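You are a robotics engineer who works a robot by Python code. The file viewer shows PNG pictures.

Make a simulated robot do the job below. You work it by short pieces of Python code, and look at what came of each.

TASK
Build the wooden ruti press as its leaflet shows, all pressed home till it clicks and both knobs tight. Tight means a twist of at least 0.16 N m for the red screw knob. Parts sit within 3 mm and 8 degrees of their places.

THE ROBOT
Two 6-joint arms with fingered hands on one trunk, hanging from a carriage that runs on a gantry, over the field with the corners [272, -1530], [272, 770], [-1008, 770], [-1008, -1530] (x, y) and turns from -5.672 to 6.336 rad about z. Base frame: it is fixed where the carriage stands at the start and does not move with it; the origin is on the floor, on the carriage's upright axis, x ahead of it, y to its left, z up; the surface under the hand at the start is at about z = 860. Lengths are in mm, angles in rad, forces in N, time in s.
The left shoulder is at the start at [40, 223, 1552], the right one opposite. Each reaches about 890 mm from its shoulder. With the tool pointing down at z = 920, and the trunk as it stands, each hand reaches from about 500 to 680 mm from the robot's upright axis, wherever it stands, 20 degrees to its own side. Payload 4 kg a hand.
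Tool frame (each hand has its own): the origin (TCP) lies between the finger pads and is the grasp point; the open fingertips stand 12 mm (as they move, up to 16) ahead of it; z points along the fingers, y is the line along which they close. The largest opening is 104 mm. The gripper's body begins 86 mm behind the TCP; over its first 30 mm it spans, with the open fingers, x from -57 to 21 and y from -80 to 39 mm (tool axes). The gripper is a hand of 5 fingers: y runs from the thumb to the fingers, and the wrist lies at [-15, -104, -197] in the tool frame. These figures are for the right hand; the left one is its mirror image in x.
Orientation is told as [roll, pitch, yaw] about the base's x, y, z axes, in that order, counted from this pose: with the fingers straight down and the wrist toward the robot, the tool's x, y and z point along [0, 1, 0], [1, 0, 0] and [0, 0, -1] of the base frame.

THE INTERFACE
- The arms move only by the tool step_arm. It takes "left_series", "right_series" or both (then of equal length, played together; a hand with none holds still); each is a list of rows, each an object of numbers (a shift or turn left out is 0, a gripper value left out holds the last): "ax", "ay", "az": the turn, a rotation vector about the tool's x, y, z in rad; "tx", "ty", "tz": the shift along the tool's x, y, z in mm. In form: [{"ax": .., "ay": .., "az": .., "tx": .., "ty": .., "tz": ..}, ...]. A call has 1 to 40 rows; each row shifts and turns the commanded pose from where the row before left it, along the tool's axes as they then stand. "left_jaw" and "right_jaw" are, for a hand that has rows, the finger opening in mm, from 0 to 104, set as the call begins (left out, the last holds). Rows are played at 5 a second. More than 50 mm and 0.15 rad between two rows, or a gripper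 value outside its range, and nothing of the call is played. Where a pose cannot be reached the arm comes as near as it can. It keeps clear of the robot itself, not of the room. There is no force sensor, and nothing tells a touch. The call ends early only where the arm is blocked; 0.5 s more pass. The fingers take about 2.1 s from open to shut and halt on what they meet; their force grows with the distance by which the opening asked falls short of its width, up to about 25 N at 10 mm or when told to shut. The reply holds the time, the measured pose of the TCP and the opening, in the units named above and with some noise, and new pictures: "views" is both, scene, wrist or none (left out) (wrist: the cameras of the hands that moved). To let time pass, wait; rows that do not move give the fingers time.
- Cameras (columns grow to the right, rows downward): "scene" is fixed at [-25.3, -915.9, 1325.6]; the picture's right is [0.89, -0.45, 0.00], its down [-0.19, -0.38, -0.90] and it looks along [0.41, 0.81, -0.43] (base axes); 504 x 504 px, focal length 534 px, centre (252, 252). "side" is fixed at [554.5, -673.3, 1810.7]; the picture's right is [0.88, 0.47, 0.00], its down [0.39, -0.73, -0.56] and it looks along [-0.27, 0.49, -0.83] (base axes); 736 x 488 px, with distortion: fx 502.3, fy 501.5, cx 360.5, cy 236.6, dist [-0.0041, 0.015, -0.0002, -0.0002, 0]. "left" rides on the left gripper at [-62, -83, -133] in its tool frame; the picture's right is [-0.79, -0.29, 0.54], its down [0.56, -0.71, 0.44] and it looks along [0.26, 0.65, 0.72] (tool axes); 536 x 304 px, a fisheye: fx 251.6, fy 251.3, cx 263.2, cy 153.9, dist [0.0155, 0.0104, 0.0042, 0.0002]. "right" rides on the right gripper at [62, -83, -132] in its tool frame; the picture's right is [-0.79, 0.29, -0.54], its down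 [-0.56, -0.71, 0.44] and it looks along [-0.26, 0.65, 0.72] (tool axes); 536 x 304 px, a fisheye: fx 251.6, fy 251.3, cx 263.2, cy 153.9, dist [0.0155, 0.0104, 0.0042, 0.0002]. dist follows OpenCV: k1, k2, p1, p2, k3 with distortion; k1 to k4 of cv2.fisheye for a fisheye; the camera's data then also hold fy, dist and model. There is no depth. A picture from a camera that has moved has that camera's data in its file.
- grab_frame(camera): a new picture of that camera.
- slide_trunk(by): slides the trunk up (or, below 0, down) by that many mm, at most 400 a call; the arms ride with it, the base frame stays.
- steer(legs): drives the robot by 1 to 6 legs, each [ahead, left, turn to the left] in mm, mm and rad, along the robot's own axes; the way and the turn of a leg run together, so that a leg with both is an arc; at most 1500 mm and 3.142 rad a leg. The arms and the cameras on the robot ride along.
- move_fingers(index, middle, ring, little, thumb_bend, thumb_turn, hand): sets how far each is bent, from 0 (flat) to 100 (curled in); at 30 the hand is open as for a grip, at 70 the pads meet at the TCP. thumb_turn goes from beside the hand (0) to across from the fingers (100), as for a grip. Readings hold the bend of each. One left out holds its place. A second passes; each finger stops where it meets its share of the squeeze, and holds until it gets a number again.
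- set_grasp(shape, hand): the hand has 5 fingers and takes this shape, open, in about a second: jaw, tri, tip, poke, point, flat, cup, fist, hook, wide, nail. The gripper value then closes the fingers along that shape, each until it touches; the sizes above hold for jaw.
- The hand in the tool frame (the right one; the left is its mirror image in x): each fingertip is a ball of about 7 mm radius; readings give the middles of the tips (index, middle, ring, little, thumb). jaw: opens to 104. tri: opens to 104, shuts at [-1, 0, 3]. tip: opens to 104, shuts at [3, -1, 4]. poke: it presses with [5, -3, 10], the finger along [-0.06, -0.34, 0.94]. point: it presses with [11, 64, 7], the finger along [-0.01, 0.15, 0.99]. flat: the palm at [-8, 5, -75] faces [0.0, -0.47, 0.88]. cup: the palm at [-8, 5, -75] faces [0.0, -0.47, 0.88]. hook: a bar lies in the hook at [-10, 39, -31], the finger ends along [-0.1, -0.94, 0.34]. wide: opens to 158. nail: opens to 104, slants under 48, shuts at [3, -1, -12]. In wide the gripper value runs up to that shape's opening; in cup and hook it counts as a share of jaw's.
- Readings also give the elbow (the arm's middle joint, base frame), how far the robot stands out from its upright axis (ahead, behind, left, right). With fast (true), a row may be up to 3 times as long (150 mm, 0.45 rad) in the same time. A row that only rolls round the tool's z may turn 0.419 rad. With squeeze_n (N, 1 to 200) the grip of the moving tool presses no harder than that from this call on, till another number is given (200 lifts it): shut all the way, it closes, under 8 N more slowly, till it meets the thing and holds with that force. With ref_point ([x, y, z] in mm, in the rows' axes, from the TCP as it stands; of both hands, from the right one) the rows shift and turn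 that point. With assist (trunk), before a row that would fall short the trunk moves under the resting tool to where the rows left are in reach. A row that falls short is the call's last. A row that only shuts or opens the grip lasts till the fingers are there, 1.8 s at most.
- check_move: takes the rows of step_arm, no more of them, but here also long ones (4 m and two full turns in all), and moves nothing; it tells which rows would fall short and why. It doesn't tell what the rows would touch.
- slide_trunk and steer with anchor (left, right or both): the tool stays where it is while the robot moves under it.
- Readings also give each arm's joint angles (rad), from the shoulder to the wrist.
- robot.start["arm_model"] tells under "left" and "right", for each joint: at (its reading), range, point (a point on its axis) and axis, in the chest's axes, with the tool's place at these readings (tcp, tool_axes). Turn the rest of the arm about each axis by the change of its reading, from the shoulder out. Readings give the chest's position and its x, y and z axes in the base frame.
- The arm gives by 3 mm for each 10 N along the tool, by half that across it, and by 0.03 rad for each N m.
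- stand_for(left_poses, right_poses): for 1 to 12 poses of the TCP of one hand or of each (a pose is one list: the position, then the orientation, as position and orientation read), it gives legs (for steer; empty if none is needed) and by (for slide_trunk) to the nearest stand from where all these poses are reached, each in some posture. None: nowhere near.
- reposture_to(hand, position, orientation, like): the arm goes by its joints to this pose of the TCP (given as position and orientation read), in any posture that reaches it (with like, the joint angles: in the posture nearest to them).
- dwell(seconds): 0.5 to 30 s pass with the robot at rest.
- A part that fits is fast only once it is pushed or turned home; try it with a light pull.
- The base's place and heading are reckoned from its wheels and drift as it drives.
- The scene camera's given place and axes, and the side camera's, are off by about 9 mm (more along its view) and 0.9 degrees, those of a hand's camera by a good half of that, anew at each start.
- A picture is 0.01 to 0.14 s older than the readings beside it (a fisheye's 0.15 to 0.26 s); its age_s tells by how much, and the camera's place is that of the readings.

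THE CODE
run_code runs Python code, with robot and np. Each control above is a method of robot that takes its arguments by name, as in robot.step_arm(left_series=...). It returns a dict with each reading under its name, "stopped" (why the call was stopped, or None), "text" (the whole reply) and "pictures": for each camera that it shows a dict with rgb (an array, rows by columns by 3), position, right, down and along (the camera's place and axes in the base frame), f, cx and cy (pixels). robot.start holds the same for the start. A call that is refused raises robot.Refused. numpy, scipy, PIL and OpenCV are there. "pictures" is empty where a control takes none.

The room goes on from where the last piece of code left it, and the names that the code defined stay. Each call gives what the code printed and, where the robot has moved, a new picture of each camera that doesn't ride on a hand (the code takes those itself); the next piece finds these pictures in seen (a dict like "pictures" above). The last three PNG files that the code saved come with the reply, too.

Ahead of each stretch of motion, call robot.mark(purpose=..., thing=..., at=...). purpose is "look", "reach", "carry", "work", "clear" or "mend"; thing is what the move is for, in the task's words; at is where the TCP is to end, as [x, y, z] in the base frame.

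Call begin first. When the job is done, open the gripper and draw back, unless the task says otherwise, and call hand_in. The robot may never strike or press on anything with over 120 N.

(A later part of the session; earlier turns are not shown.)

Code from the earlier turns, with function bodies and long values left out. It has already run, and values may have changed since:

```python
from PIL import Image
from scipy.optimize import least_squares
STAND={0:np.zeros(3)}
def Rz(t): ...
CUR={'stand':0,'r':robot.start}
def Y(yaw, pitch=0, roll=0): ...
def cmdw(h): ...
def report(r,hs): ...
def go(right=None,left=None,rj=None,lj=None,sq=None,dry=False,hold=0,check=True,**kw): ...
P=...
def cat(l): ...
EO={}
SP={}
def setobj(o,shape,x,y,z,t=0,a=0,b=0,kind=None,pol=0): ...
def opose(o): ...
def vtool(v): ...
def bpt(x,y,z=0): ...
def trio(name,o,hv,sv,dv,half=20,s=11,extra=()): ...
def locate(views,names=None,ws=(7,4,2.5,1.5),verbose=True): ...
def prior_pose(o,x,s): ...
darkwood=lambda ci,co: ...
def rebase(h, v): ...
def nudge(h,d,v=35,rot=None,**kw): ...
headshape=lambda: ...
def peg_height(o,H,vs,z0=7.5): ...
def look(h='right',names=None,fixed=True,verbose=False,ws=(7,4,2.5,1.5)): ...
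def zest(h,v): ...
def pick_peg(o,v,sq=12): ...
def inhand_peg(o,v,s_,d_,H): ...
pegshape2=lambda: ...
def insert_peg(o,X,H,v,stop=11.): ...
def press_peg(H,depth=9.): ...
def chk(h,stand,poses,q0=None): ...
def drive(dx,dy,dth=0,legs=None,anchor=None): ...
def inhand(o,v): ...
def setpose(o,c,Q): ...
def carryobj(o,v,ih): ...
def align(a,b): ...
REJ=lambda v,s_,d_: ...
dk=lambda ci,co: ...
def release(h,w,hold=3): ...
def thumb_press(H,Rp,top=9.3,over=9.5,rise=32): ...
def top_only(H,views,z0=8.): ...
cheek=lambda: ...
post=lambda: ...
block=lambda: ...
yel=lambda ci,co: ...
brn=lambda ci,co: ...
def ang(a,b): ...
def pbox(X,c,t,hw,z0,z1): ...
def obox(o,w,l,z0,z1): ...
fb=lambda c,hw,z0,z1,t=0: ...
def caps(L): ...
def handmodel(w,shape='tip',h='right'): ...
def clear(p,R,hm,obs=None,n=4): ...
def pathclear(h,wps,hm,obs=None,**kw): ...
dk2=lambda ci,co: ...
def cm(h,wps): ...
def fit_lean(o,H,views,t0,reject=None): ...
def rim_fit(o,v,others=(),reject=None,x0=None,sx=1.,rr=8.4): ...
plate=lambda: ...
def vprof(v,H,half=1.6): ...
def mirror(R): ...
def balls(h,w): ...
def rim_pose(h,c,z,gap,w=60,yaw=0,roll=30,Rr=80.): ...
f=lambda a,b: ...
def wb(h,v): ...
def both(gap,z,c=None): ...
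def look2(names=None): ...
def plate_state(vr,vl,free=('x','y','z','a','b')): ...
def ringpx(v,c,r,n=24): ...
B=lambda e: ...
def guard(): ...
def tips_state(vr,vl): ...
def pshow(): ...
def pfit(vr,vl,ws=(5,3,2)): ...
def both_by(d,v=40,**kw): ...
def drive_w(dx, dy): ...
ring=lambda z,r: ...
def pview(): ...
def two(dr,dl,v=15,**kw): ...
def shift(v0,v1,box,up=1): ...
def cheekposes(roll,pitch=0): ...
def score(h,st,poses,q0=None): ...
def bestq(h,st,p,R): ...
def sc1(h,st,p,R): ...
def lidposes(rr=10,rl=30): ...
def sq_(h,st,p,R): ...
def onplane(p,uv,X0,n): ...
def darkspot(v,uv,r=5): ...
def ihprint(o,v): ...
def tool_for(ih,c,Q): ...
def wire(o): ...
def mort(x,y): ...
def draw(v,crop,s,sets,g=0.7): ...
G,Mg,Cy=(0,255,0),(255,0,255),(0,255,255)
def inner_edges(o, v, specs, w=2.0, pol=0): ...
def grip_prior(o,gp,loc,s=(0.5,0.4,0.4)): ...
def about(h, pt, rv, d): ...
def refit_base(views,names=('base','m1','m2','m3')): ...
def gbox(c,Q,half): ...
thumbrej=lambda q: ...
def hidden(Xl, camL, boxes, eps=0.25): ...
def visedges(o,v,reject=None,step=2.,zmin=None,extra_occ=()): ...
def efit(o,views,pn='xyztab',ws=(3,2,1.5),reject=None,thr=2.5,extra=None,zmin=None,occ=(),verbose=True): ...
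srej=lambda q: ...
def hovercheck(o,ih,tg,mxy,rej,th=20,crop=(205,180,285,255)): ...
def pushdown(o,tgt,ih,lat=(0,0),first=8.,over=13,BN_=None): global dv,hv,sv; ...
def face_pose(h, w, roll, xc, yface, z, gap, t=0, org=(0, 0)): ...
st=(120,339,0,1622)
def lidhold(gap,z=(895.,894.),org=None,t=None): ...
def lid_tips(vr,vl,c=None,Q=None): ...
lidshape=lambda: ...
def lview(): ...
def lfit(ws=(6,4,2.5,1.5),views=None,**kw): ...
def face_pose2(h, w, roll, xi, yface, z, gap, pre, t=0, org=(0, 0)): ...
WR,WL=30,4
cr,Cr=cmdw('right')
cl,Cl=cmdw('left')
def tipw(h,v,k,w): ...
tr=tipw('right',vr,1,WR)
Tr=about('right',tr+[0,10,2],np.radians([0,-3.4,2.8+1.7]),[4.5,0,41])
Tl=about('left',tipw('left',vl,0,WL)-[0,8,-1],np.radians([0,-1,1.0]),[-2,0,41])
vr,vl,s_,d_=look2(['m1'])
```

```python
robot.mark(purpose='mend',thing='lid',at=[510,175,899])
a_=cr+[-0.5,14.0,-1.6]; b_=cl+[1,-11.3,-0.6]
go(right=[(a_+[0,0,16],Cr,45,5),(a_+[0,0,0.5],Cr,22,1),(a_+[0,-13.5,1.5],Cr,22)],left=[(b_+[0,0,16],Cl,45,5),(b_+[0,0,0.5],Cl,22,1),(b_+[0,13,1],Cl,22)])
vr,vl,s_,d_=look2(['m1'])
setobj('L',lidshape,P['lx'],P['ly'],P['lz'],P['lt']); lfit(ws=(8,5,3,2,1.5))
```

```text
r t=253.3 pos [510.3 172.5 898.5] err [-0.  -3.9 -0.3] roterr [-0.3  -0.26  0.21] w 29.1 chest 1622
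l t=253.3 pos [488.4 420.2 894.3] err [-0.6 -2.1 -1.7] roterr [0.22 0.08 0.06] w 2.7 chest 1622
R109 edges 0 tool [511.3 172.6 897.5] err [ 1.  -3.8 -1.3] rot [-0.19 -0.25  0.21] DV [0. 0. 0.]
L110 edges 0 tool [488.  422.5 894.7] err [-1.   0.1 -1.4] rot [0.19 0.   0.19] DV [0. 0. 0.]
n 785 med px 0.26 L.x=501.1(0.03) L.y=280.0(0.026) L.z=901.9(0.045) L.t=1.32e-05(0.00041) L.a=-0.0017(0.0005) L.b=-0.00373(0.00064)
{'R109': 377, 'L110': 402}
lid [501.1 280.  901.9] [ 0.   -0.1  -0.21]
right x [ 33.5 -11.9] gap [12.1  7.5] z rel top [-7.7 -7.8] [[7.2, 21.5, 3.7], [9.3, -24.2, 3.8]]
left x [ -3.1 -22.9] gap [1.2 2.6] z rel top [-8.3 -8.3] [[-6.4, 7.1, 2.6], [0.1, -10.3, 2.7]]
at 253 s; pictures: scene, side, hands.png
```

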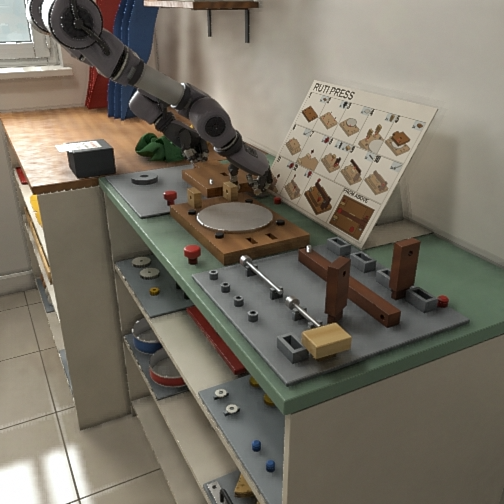

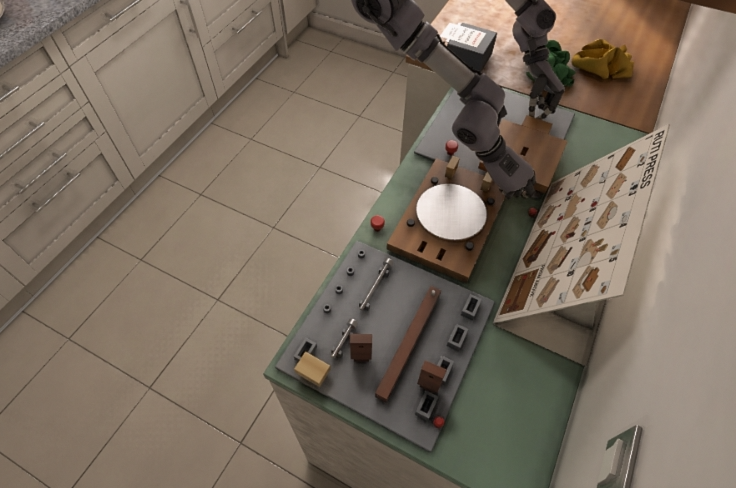

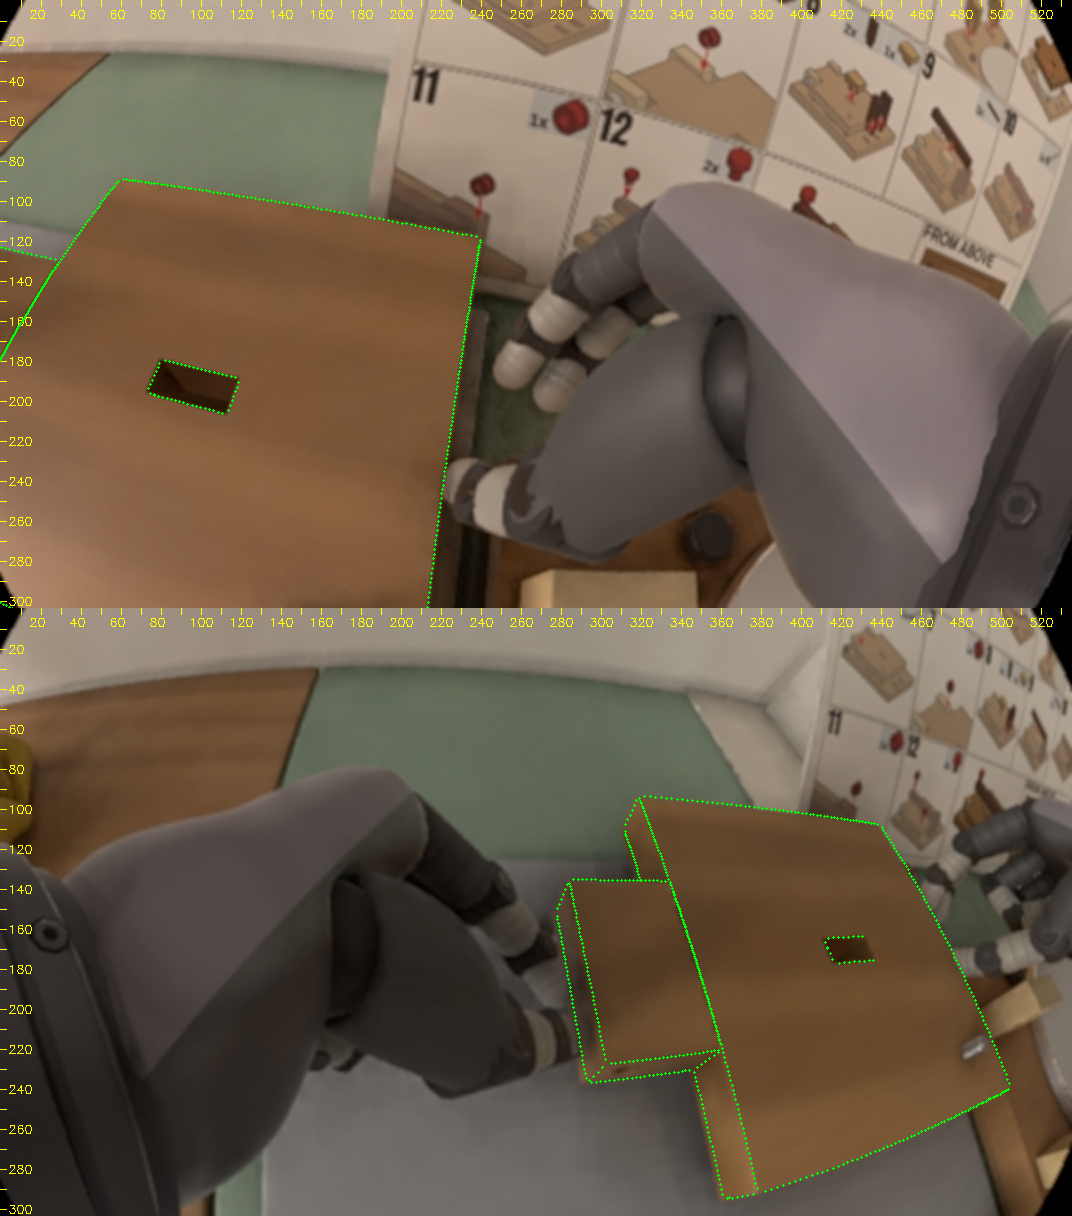

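```python
P['lx'],P['ly'],P['lt'],P['lz']=P['L.x'],P['L.y'],P['L.t'],P['L.z']; Lo=(P['lx'],P['ly'])
def thumb_hold(w,roll,xt,gap,zt=-9.5,dy=9.4,dz=17.0,t=0,org=(0,0),top=None):
    top=P['lz'] if top is None else top; b=np.array([[7.2,w/2+7,3.7],[0,-w/2-8,3.2]])
    def f(a): q=b@Y(a[0],a[1],roll).T; return [q[0,1]-q[1,1]-dy,q[0,2]-q[1,2]-dz]
    a=least_squares(f,[0,0]).x; R=Y(a[0],a[1],roll); q=b@R.T
    p=np.array([xt,-P['ll']-7.2-gap,top+zt])-q[1]; print('yaw,pitch',a.round(1))
    return Rz(t)@p+[org[0],org[1],0],Rz(t)@R
for w,roll in ((30,20),(30,14),(44,16)):
    p_,R_=thumb_hold(w,roll,5,6,t=P['lt'],org=Lo); hm=handmodel(w,'tri')
    print('R',w,roll,p_.round(0),clear(p_,R_,hm,obs=['k1','base','mat2','leaf','stud2']),sq_('right',st,p_+[0,14,52],R_),cm('right',[(p_,R_),(p_+[0,14,0],R_),(p_+[0,14,54],R_)]))
print(CUR['r']['right_fingertips'])
```

```text
yaw,pitch [  3.4 -19.6]
R 30 20 [527. 182. 903.] {'base': 0.9, 'k1': 2.5, 'mat2': 15.9, 'leaf': 45.7} 0.11 [-0.22 -0.05  1.42  1.   -0.37 -0.83] every row is in reach
yaw,pitch [  3.2 -20.6]
R 30 14 [527. 182. 903.] {'base': 0.8, 'k1': 2.6, 'mat2': 15.9, 'stud2': 46.4} 0.06 [-0.24 -0.11  1.43  0.8  -0.29 -0.77] every row is in reach
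yaw,pitch [  2.4 -15.3]
R 44 16 [534. 182. 903.] {'base': 0.8, 'k1': 10.3, 'mat2': 15.9, 'leaf': 34.2} 0.05 [-0.2  -0.12  1.41  0.58 -0.37 -0.52] every row is in reach
[[7.2, 21.5, 3.7], [-9.9, 20.3, 4.1], [-26.5, -6.1, -54.6], [-41.9, -9.9, -62.2], [9.3, -24.2, 3.8]]
at 253 s; pictures: scene, side
```

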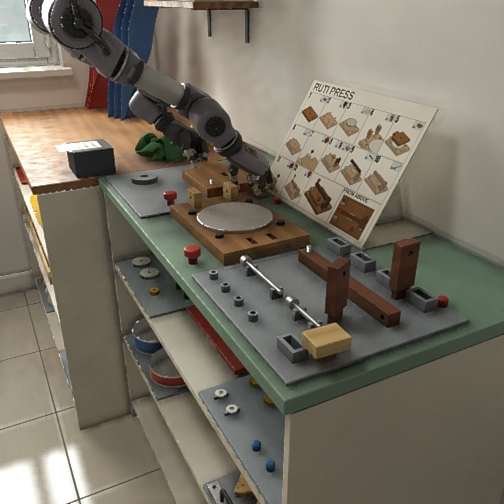

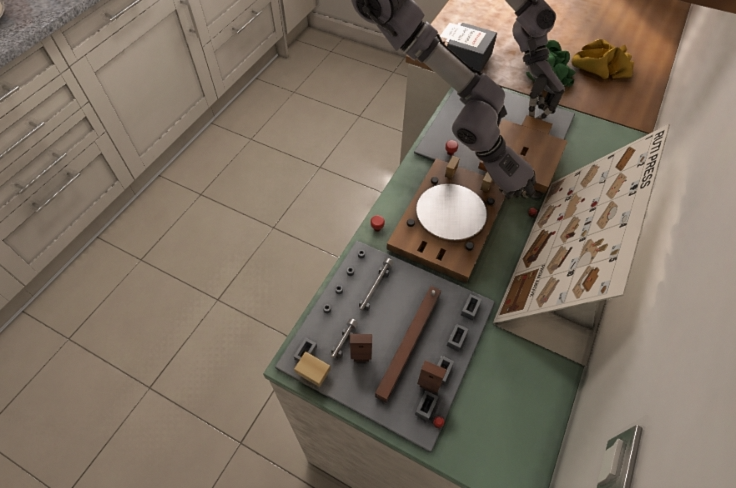

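```python
rebase('left',vl)
WR=44
pr,Rr_=thumb_hold(WR,16,5,4.5,zt=-8.5,dz=16.2,t=P['lt'],org=Lo); pl,Rl_=face_pose2('left',WL,42,4,P['tl'],P['lz']-8.7,3,-2,P['lt'],Lo)
go(right=[(pr+[0,1.5,0.5],Rr_,25)],left=[(pl+[0.7,0,0],Rl_,10)],rj=WR,hold=2)
vr,vl,s_,d_=look2(['m1']); lfit(ws=(4,2.5,1.5))
def tips_real(c,Q):
    for h,v,yf,s in (('right',vr,-P['ll'],-1),('left',vl,P['tl'],1)):
        p,R=vtool(v); f=np.array(CUR['r'][h+'_fingertips'])[[0,4]]; b=(p+f@R.T-c)@Q; print(h,'read: x',b[:,0].round(1),'gap',(s*(b[:,1]-yf)-7.2).round(1),'z',b[:,2].round(1))
tips_real(*opose('L'))
```

```text
yaw,pitch [  2.4 -14.5]
r t=255.4 pos [534.4 181.2 903. ] err [ 0.  -3.7 -1.4] roterr [-0.01 -0.2  -0.15] w 43.6 chest 1622
l t=255.4 pos [495.7 423.4 896. ] err [-0.1 -0.9  1.5] roterr [ 0.24 -0.04 -0.14] w 1.2 chest 1622
R111 edges 0 tool [537.  186.3 903.1] err [ 0.8 -2.5 -1.3] rot [-0.03 -0.1  -0.16] DV [0. 0. 0.]
L112 edges 0 tool [496.9 427.2 896.8] err [-0.5 -1.   2.2] rot [ 0.24  0.03 -0.04] DV [0. 0. 0.]
n 521 med px 0.29 L.x=506.9(0.056) L.y=280.1(0.051) L.z=901.0(0.067) L.t=0.0275(0.00056) L.a=-0.0116(0.00064) L.b=-0.012(0.00067)
{'R111': 210, 'L112': 305}
lid [506.9 280.1 901. ] [ 1.57 -0.66 -0.69]
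right x [56.3 -0.5] gap [-6.9  0.6] z rel top [  5.1 -10.6] [[7.9, 29.5, 3.7], [-0.1, -29.8, 2.9]]
left x [  3.8 -15.9] gap [5.8 7.8] z rel top [-4.  -3.7] [[-6.1, 7.5, 4.1], [0.1, -10.3, 2.7]]
right read: x [56.5 -0.7] gap [-6.7  1.7] z [ 6.5 -9.2]
left read: x [  2.5 -16.1] gap [6.2 9.5] z [-3.  -2.5]
at 255 s; pictures: scene, side, hands.png
```

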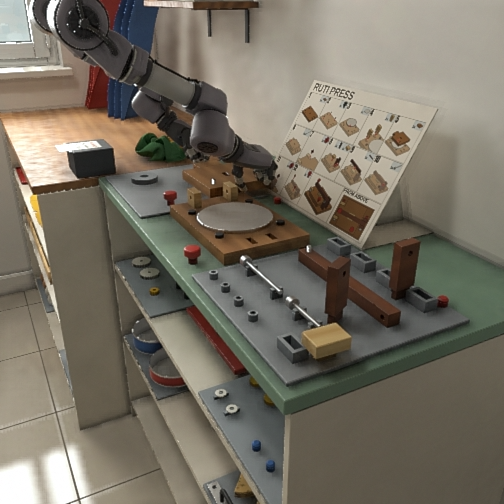

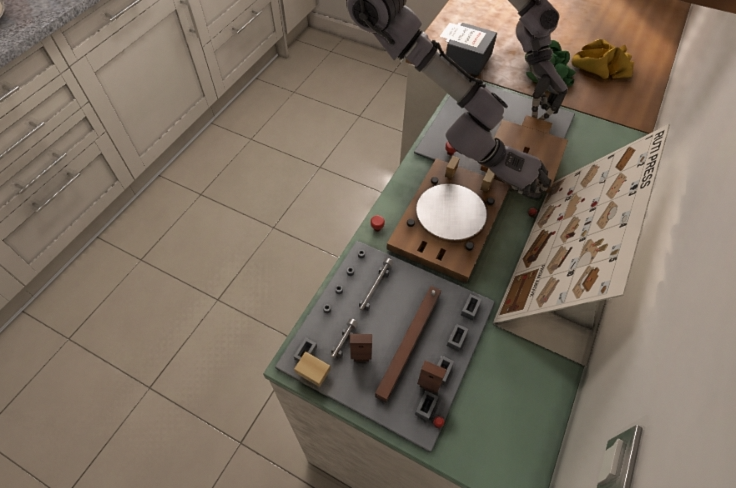

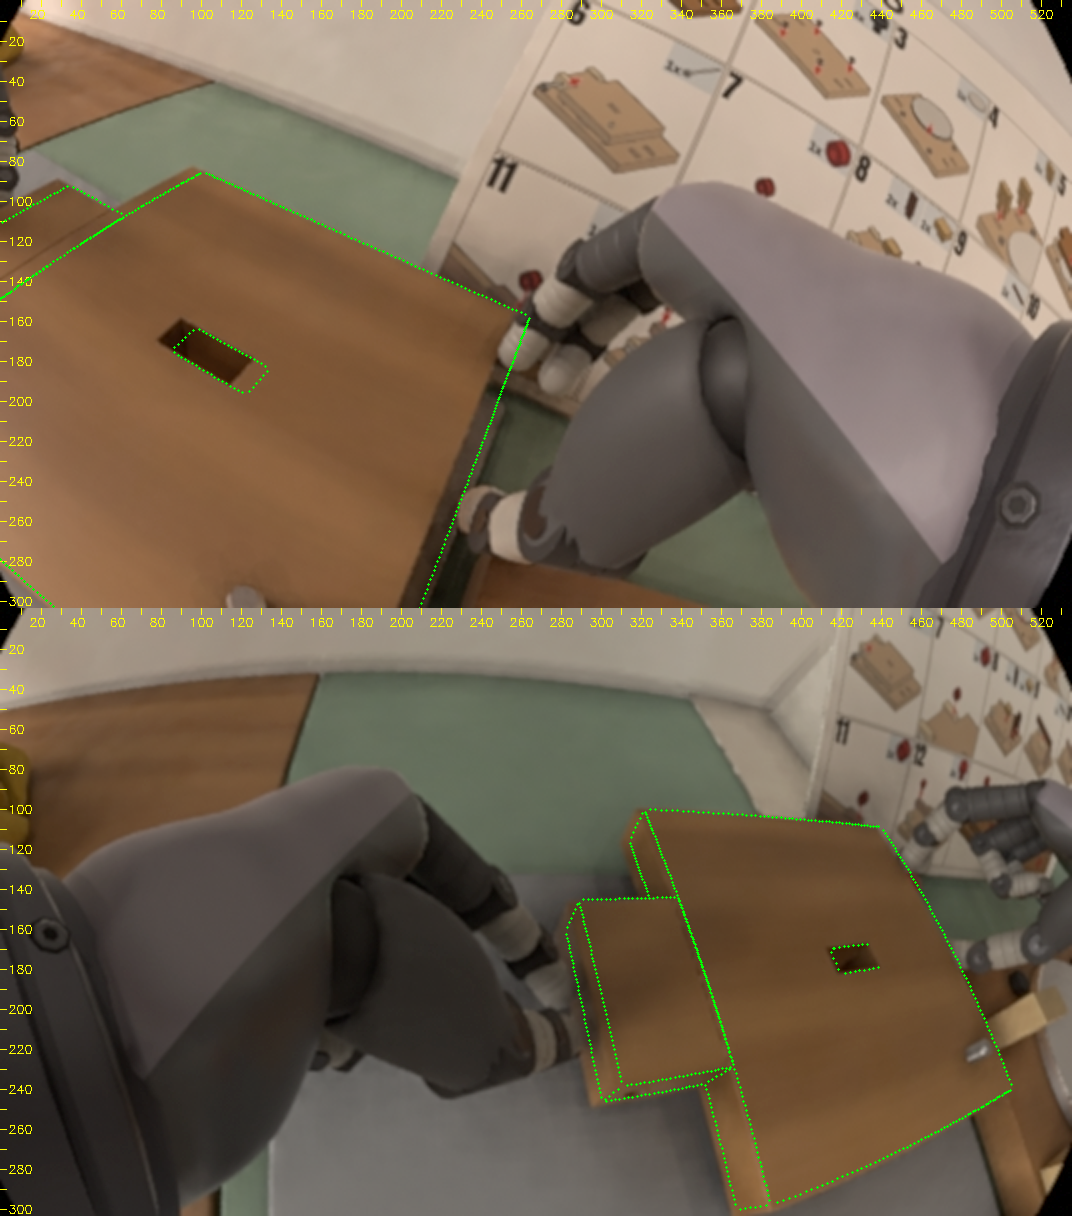

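```python
s=CUR['stand']; print(STAND[s],SP[s])
for v in list(EO):
    if v[0] in 'RL': EO[v]=[]
STAND[s]=SP[s].copy()
setobj('L',lidshape,503,281,902.5,0.0); lfit(ws=(9,6,4,2.5,1.5),views=[vr,vl]); tips_real(*opose('L'))
print(vtool(vr)[0]-cmdw('right')[0],vtool(vl)[0]-cmdw('left')[0])
Image.fromarray(draw(s_,(170,140,290,215),10,[(visedges('L',s_)()[0],G)])).save('a.png')
```

```text
[2.448 4.808 0.001] [ 1.521  0.409 -0.   ]
n 851 med px 0.27 L.x=505.1(0.034) L.y=281.1(0.024) L.z=903.1(0.038) L.t=0.034(0.00041) L.a=-0.00288(0.00042) L.b=0.00471(0.00058)
{'R111': 393, 'L112': 452}
lid [505.1 281.1 903.1] [ 1.95 -0.17  0.27]
right x [56.5 -0.1] gap [-1.1  6.2] z rel top [  4.7 -11.9] [[7.9, 29.5, 3.7], [-0.1, -29.8, 2.9]]
left x [  6.  -13.8] gap [0.3 2.3] z rel top [-7.3 -7.4] [[-6.1, 7.5, 4.1], [0.1, -10.3, 2.7]]
right read: x [56.6 -0.3] gap [-0.8  7.3] z [  6.  -10.6]
left read: x [  4.6 -14. ] gap [0.6 4.1] z [-6.3 -6.2]
[ 0.765 -2.544 -1.298] [-0.543 -0.995  2.239]
at 255 s; pictures: hands.png, a.png
```

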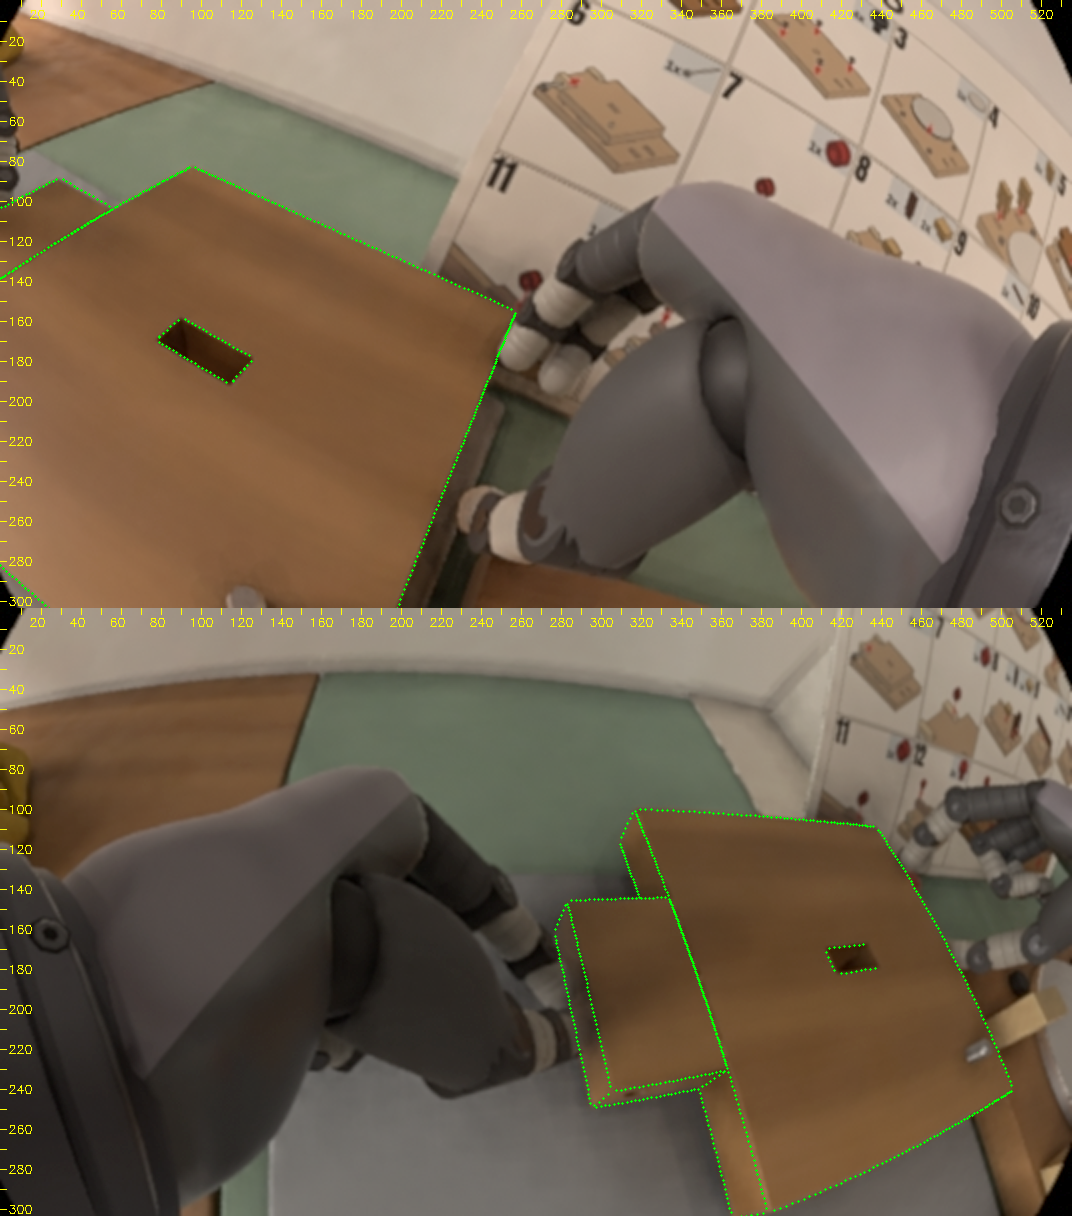

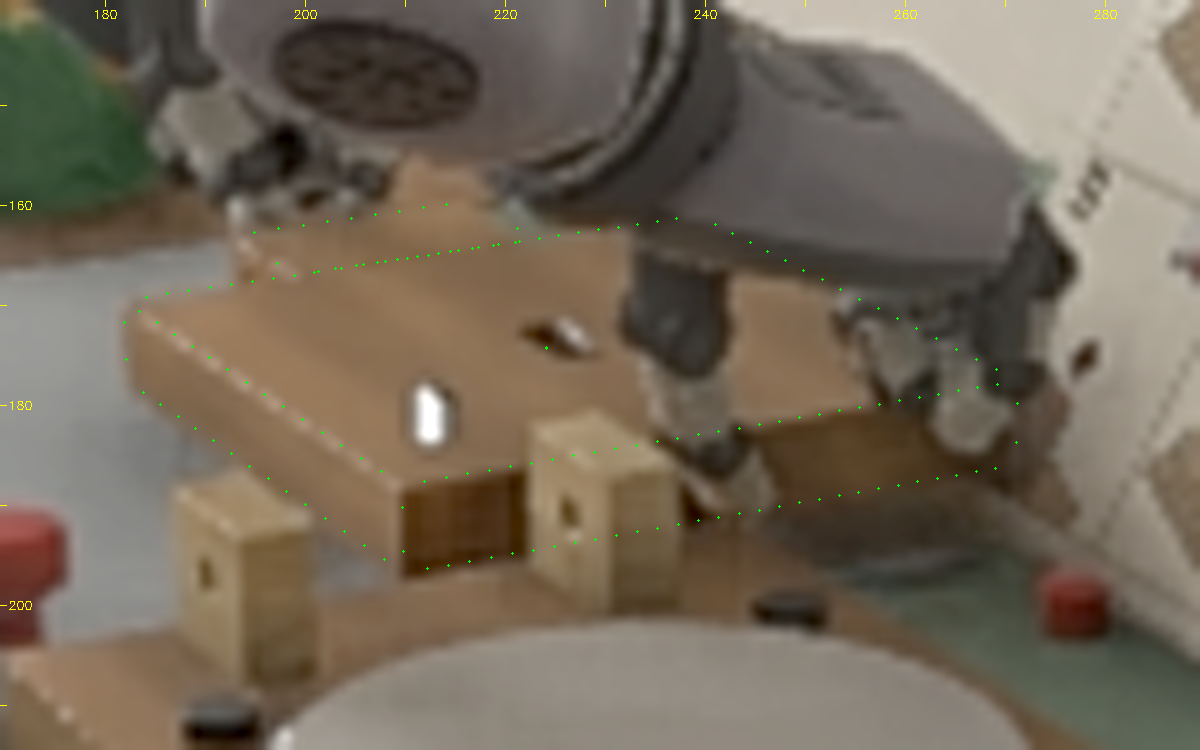

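```python
tr=tipw('right',vr,1,WR)
A1=about('right',tr,np.radians([0,0,2.5]),[4.7,0.8,3.0]); cl,Cl=cmdw('left')
go(right=[(*A1,12,1),(A1[0]+[-0.2,6.5,0],A1[1],14,1),(A1[0]+[-0.4,14.5,0],A1[1],14)],left=[(cl+[0,0,-1.8],Cl,4.5,0.5),(cl+[0,-1.5,-1.8],Cl,3.2,0.5),(cl+[0.2,-9.5,-2.0],Cl,14)])
robot.mark(purpose='carry',thing='lid',at=bpt(33,-90,32).round().tolist())
both_by([0,0,15],25)
vr,vl,s_,d_=look2(['m1'])
P['L.z']+=13; lfit(); tips_real(*opose('L'))
```

```text
r t=257.5 pos [545.4 189.  910.6] err [  5.7 -11.9   3.2] roterr [-0.35 -0.74 -1.55] w 45.1 chest 1622
l t=257.5 pos [492.  421.9 890.1] err [-5.2  7.6 -2.4] roterr [ 0.99  0.25 -0.4 ] w 2.5 chest 1622
r t=258.8 pos [540.3 195.2 922.5] err [ 0.6 -5.6  0.1] roterr [-0.34 -0.17 -1.07] w 43.3 chest 1622
l t=258.8 pos [497.  419.5 907. ] err [-0.2  5.2 -0.5] roterr [ 0.71 -0.14  0.18] w 3.1 chest 1622
R113 edges 0 tool [539.1 194.5 921.8] err [-0.6 -6.3 -0.5] rot [-0.39 -0.28 -0.01] DV [0. 0. 0.]
L114 edges 0 tool [498.  417.2 906.8] err [ 0.8  2.9 -0.7] rot [ 0.72 -0.1   0.35] DV [0. 0. 0.]
n 743 med px 0.35 L.x=513.5(0.043) L.y=277.1(0.029) L.z=908.3(0.044) L.t=-0.00945(0.00054) L.a=-0.00192(0.0005) L.b=-0.0501(0.00068)
{'R113': 422, 'L114': 315}
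lid [513.5 277.1 908.3] [-0.54 -0.11 -2.87]
right x [54.9 -1.5] gap [-21.6  -9.1] z rel top [15.4  1.8] [[7.7, 21.8, 3.6], [-7.2, -32.8, 2.4]]
left x [ -7.  -26.8] gap [-1.2 -0.1] z rel top [-2.3 -1.3] [[-8.5, 26.1, 7.5], [-0.3, -9.8, 3.3]]
right read: x [47.7 -3.5] gap [-20.4  -0.8] z [15.2  1.1]
left read: x [ 10.  -26.5] gap [-1.9  1. ] z [-6.3 -0.4]
at 259 s; pictures: scene, side, hands.png
```

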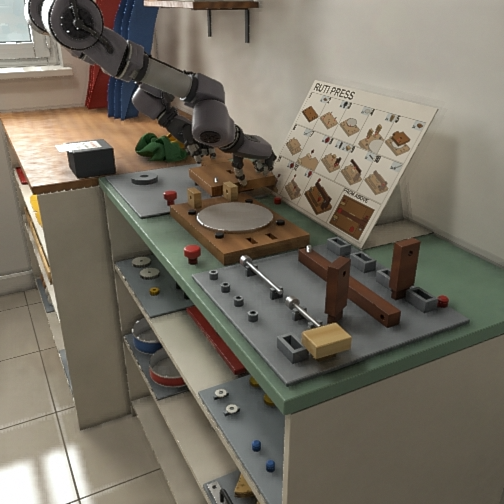

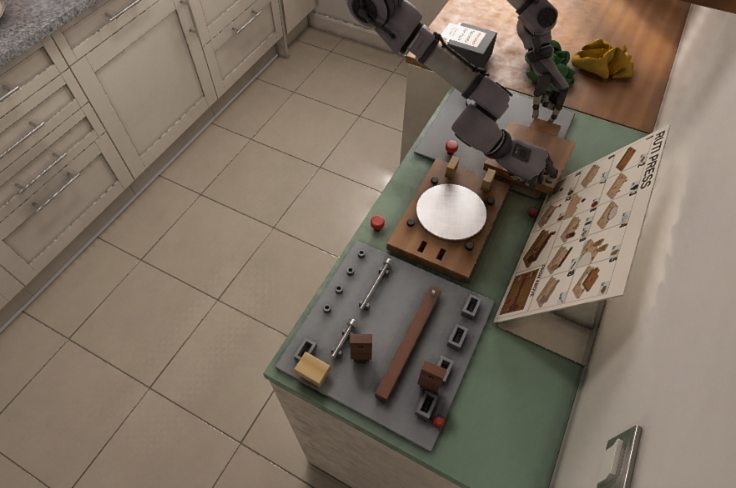

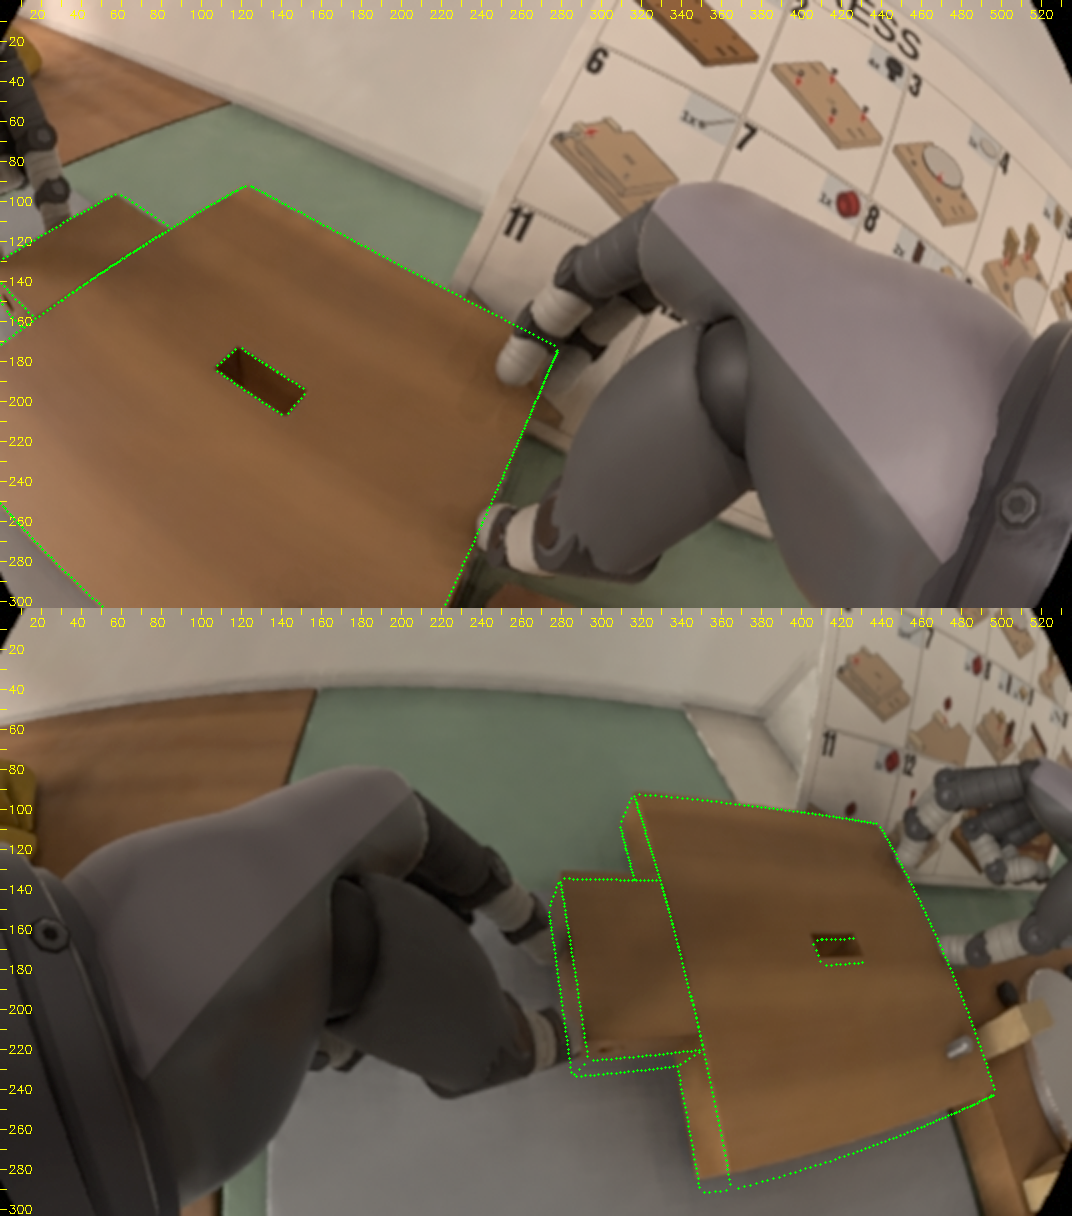

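```python
robot.mark(purpose='mend',thing='lid',at=[540,178,912])
cr,Cr=cmdw('right'); cl,Cl=cmdw('left')
go(right=[(cr+[0,-1,-8],Cr,16,2),(cr+[0,-25,-8],Cr,14)],left=[(cl+[0,1,-8],Cl,16,2),(cl+[0,14,-10],Cl,8)],hold=3)
vr,vl,s_,d_=look2(['m1'])
setobj('L',lidshape,513,277.5,903,-0.01); lfit(ws=(9,6,4,2.5,1.5)); tips_real(*opose('L'))
Image.fromarray(draw(s_,(170,140,290,215),10,[(visedges('L',s_)()[0],G)])).save('a.png')
```

```text
r t=262.1 pos [539.4 173.9 914.4] err [-0.3 -1.9  0. ] roterr [ 0.2   0.11 -0.07] w 44.1 chest 1622
l t=262.1 pos [495.2 425.9 898.2] err [-2.  -2.4  0.7] roterr [ 0.06 -0.   -0.11] w 6.0 chest 1622
R115 edges 0 tool [539.6 174.5 914.7] err [-0.1 -1.3  0.3] rot [ 0.18 -0.07 -0.21] DV [0. 0. 0.]
L116 edges 0 tool [495.2 426.7 898.4] err [-1.9 -1.5  0.8] rot [ 0.17  0.05 -0.19] DV [0. 0. 0.]
n 915 med px 0.28 L.x=509.4(0.033) L.y=280.1(0.026) L.z=902.4(0.04) L.t=0.0503(0.00041) L.a=0.000466(0.00048) L.b=-0.00385(0.00064)
{'R115': 444, 'L116': 465}
lid [509.4 280.1 902.4] [ 2.88  0.03 -0.22]
right x [53.4 -3.1] gap [ 4.9 13.7] z rel top [16.8  0.7] [[8.3, 29.3, 3.9], [0.5, -29.7, 2.8]]
left x [  2.8 -16.9] gap [5.3 7.7] z rel top [-5.5 -5.4] [[-5.4, 8.9, 4.7], [-0.3, -9.8, 3.3]]
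right read: x [53.4 -3.2] gap [ 4.7 14.2] z [18.   2.3]
left read: x [  2.6 -16.6] gap [5.9 8.8] z [-5.7 -4.5]
at 262 s; pictures: scene, side, hands.png, a.png
```

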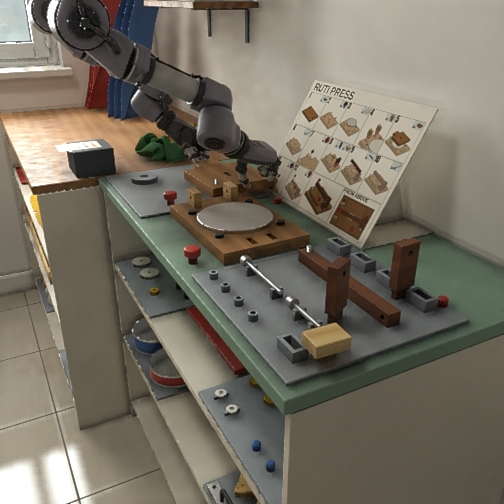

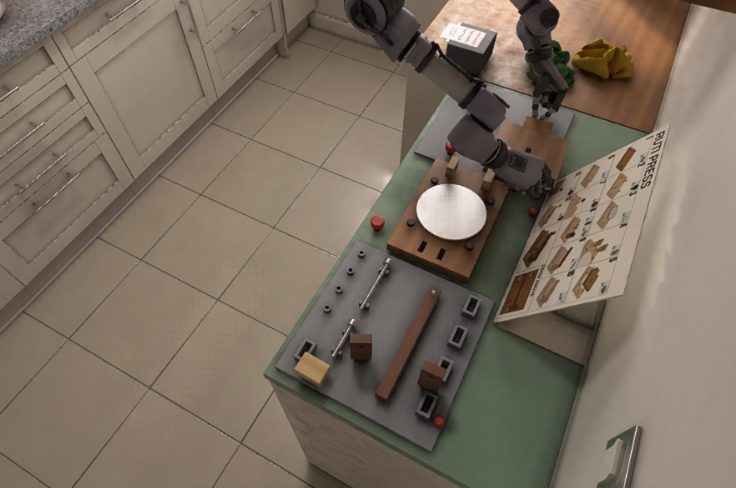

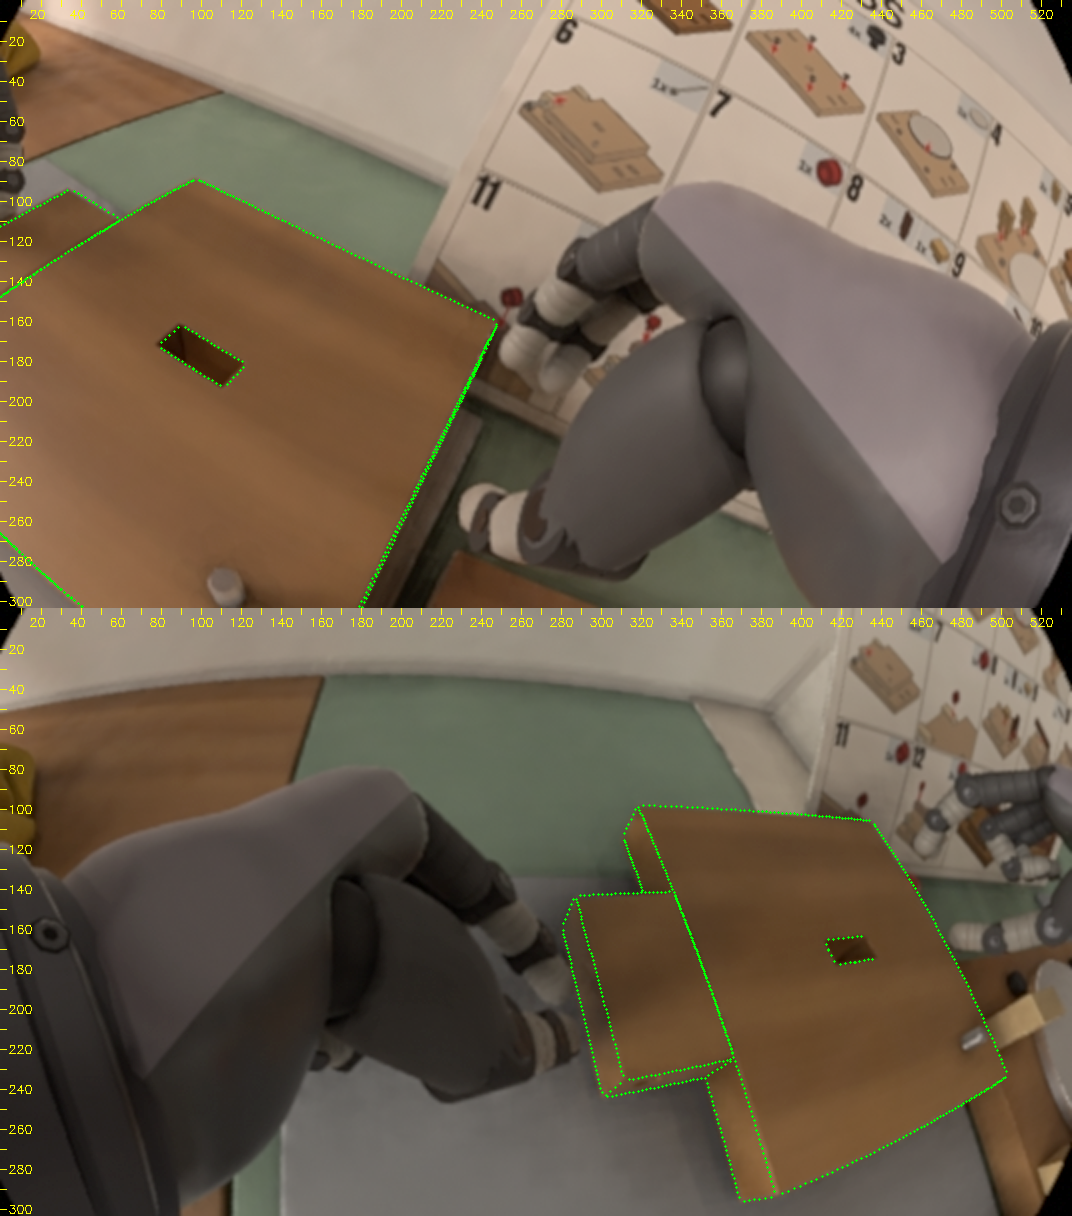

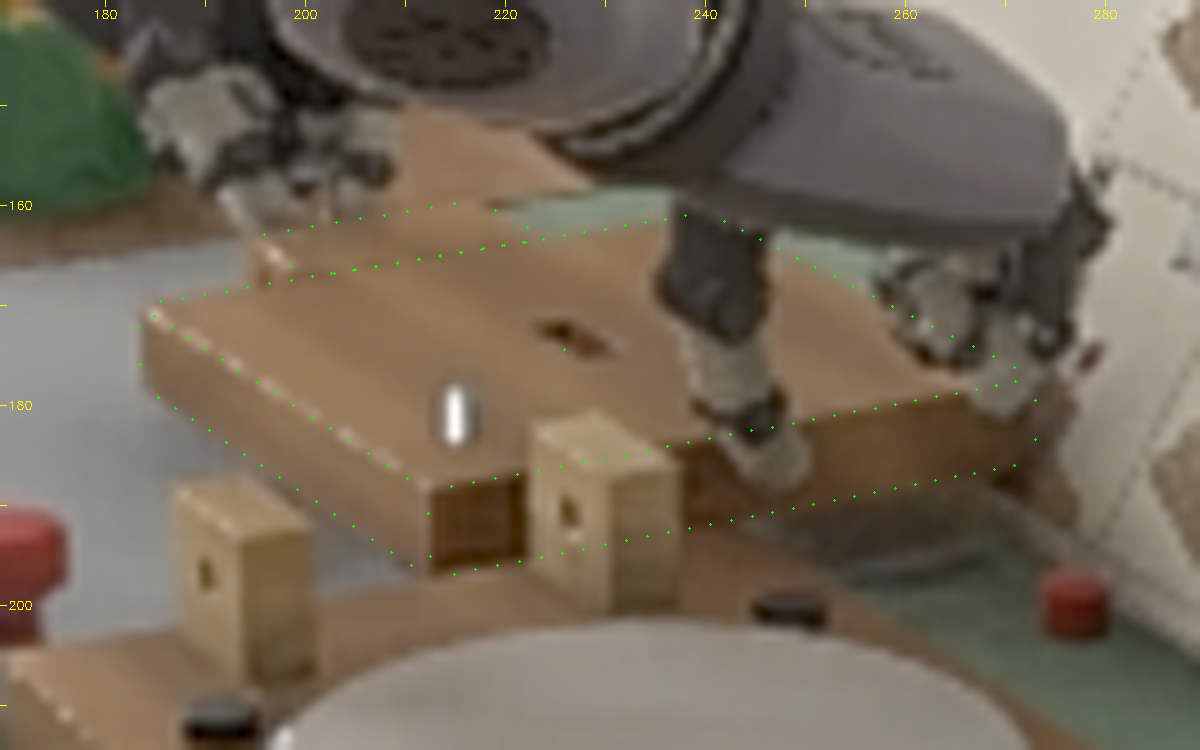

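```python
P['lx'],P['ly'],P['lt'],P['lz']=P['L.x'],P['L.y'],P['L.t'],P['L.z']; Lo=(P['lx'],P['ly'])
WR,WL=12,4
pr,Rr_=face_pose2('right',WR,18,0.5,-P['ll'],P['lz']-6.8,3.5,-1.2,P['lt'],Lo); pl,Rl_=face_pose2('left',WL,42,0,P['tl'],P['lz']-7.3,3,-1.5,P['lt'],Lo)
hm=handmodel(WR,'tip'); cr,Cr=cmdw('right'); up=pr+[6,-2,42]
print(pr.round(1),clear(pr,Rr_,hm,obs=['k1','base','mat2','leaf']),clear(up,Rr_,handmodel(104,'tip'),obs=['k1','base','leaf','stud2']),cm('right',[(up,Rr_),(pr,Rr_),(pr+[0,13,0],Rr_),(pr+[0,13,54],Rr_)]))
print(pl.round(1),cm('left',[(pl,Rl_),(pl+[0,-11,0],Rl_),(pl+[0,-11,54],Rl_)]))
go(right=[(cr+[-3,0,18],Cr,50,10),(up,Rr_,60)])
report(robot.set_grasp(shape='tip',hand='right'),['right'])
go(right=[(pr+[2,-1,26],Rr_,12,3),(pr+[0,1.5,0],Rr_,30)],left=[(pl+[1.5,0,-0.8],Rl_,5)],rj=WR)
vr,vl,s_,d_=look2(['m1']); lfit(ws=(4,2.5,1.5)); tips_real(*opose('L'))
```

```text
[501.  178.6 899.1] {'base': 3.3, 'k1': 5.0, 'mat2': 20.2, 'leaf': 62.3} {'k1': 17.5, 'stud2': 31.6, 'base': 45.8, 'leaf': 49.4} every row is in reach
[492.  423.5 896.5] every row is in reach
r t=263.9 pos [507.7 174.7 942.5] err [ 0.7 -1.9  1.4] roterr [-0.19 -0.08 -0.26] w 44.1 chest 1622
r t=264.8 pos [507.7 174.7 942.4] err [ 0.7 -1.9  1.3] roterr [-0.32 -0.18 -0.2 ] w 97.0 chest 1622
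r t=268.0 pos [500.6 178.5 898.5] err [-0.4 -1.6 -0.6] roterr [-0.32 -0.18 -0.2 ] w 11.1 chest 1622
l t=268.0 pos [493.2 420.9 895.8] err [-0.3 -2.6  0.1] roterr [ 0.14 -0.1  -0.15] w 6.0 chest 1622
R117 edges 0 tool [501.2 178.  898.5] err [ 0.2 -2.1 -0.6] rot [-0.26 -0.2  -0.15] DV [0. 0. 0.]
L118 edges 0 tool [493.1 421.7 896.6] err [-0.4 -1.7  0.9] rot [ 0.05 -0.08 -0.25] DV [0. 0. 0.]
n 946 med px 0.36 L.x=509.9(0.027) L.y=280.0(0.024) L.z=902.4(0.04) L.t=0.049(0.00042) L.a=-0.00472(0.00045) L.b=0.00369(0.00066)
{'R117': 489, 'L118': 451}
lid [509.9 280.  902.4] [ 2.81 -0.27  0.21]
right x [  0.3 -27.4] gap [4.  4.5] z rel top [-7.7 -7.9] [[6.8, 11.5, 4.8], [-0.1, -14.4, 2.9]]
left x [  0.3 -19.5] gap [1.3 2.3] z rel top [-6.5 -6.6] [[-5.4, 8.9, 4.7], [-0.3, -9.8, 3.3]]
right read: x [ -1.  -27.8] gap [3.3 5.6] z [-7.3 -6.6]
left read: x [  0.1 -19.3] gap [1.9 3.4] z [-6.6 -5.7]
at 268 s; pictures: scene, side, hands.png
```

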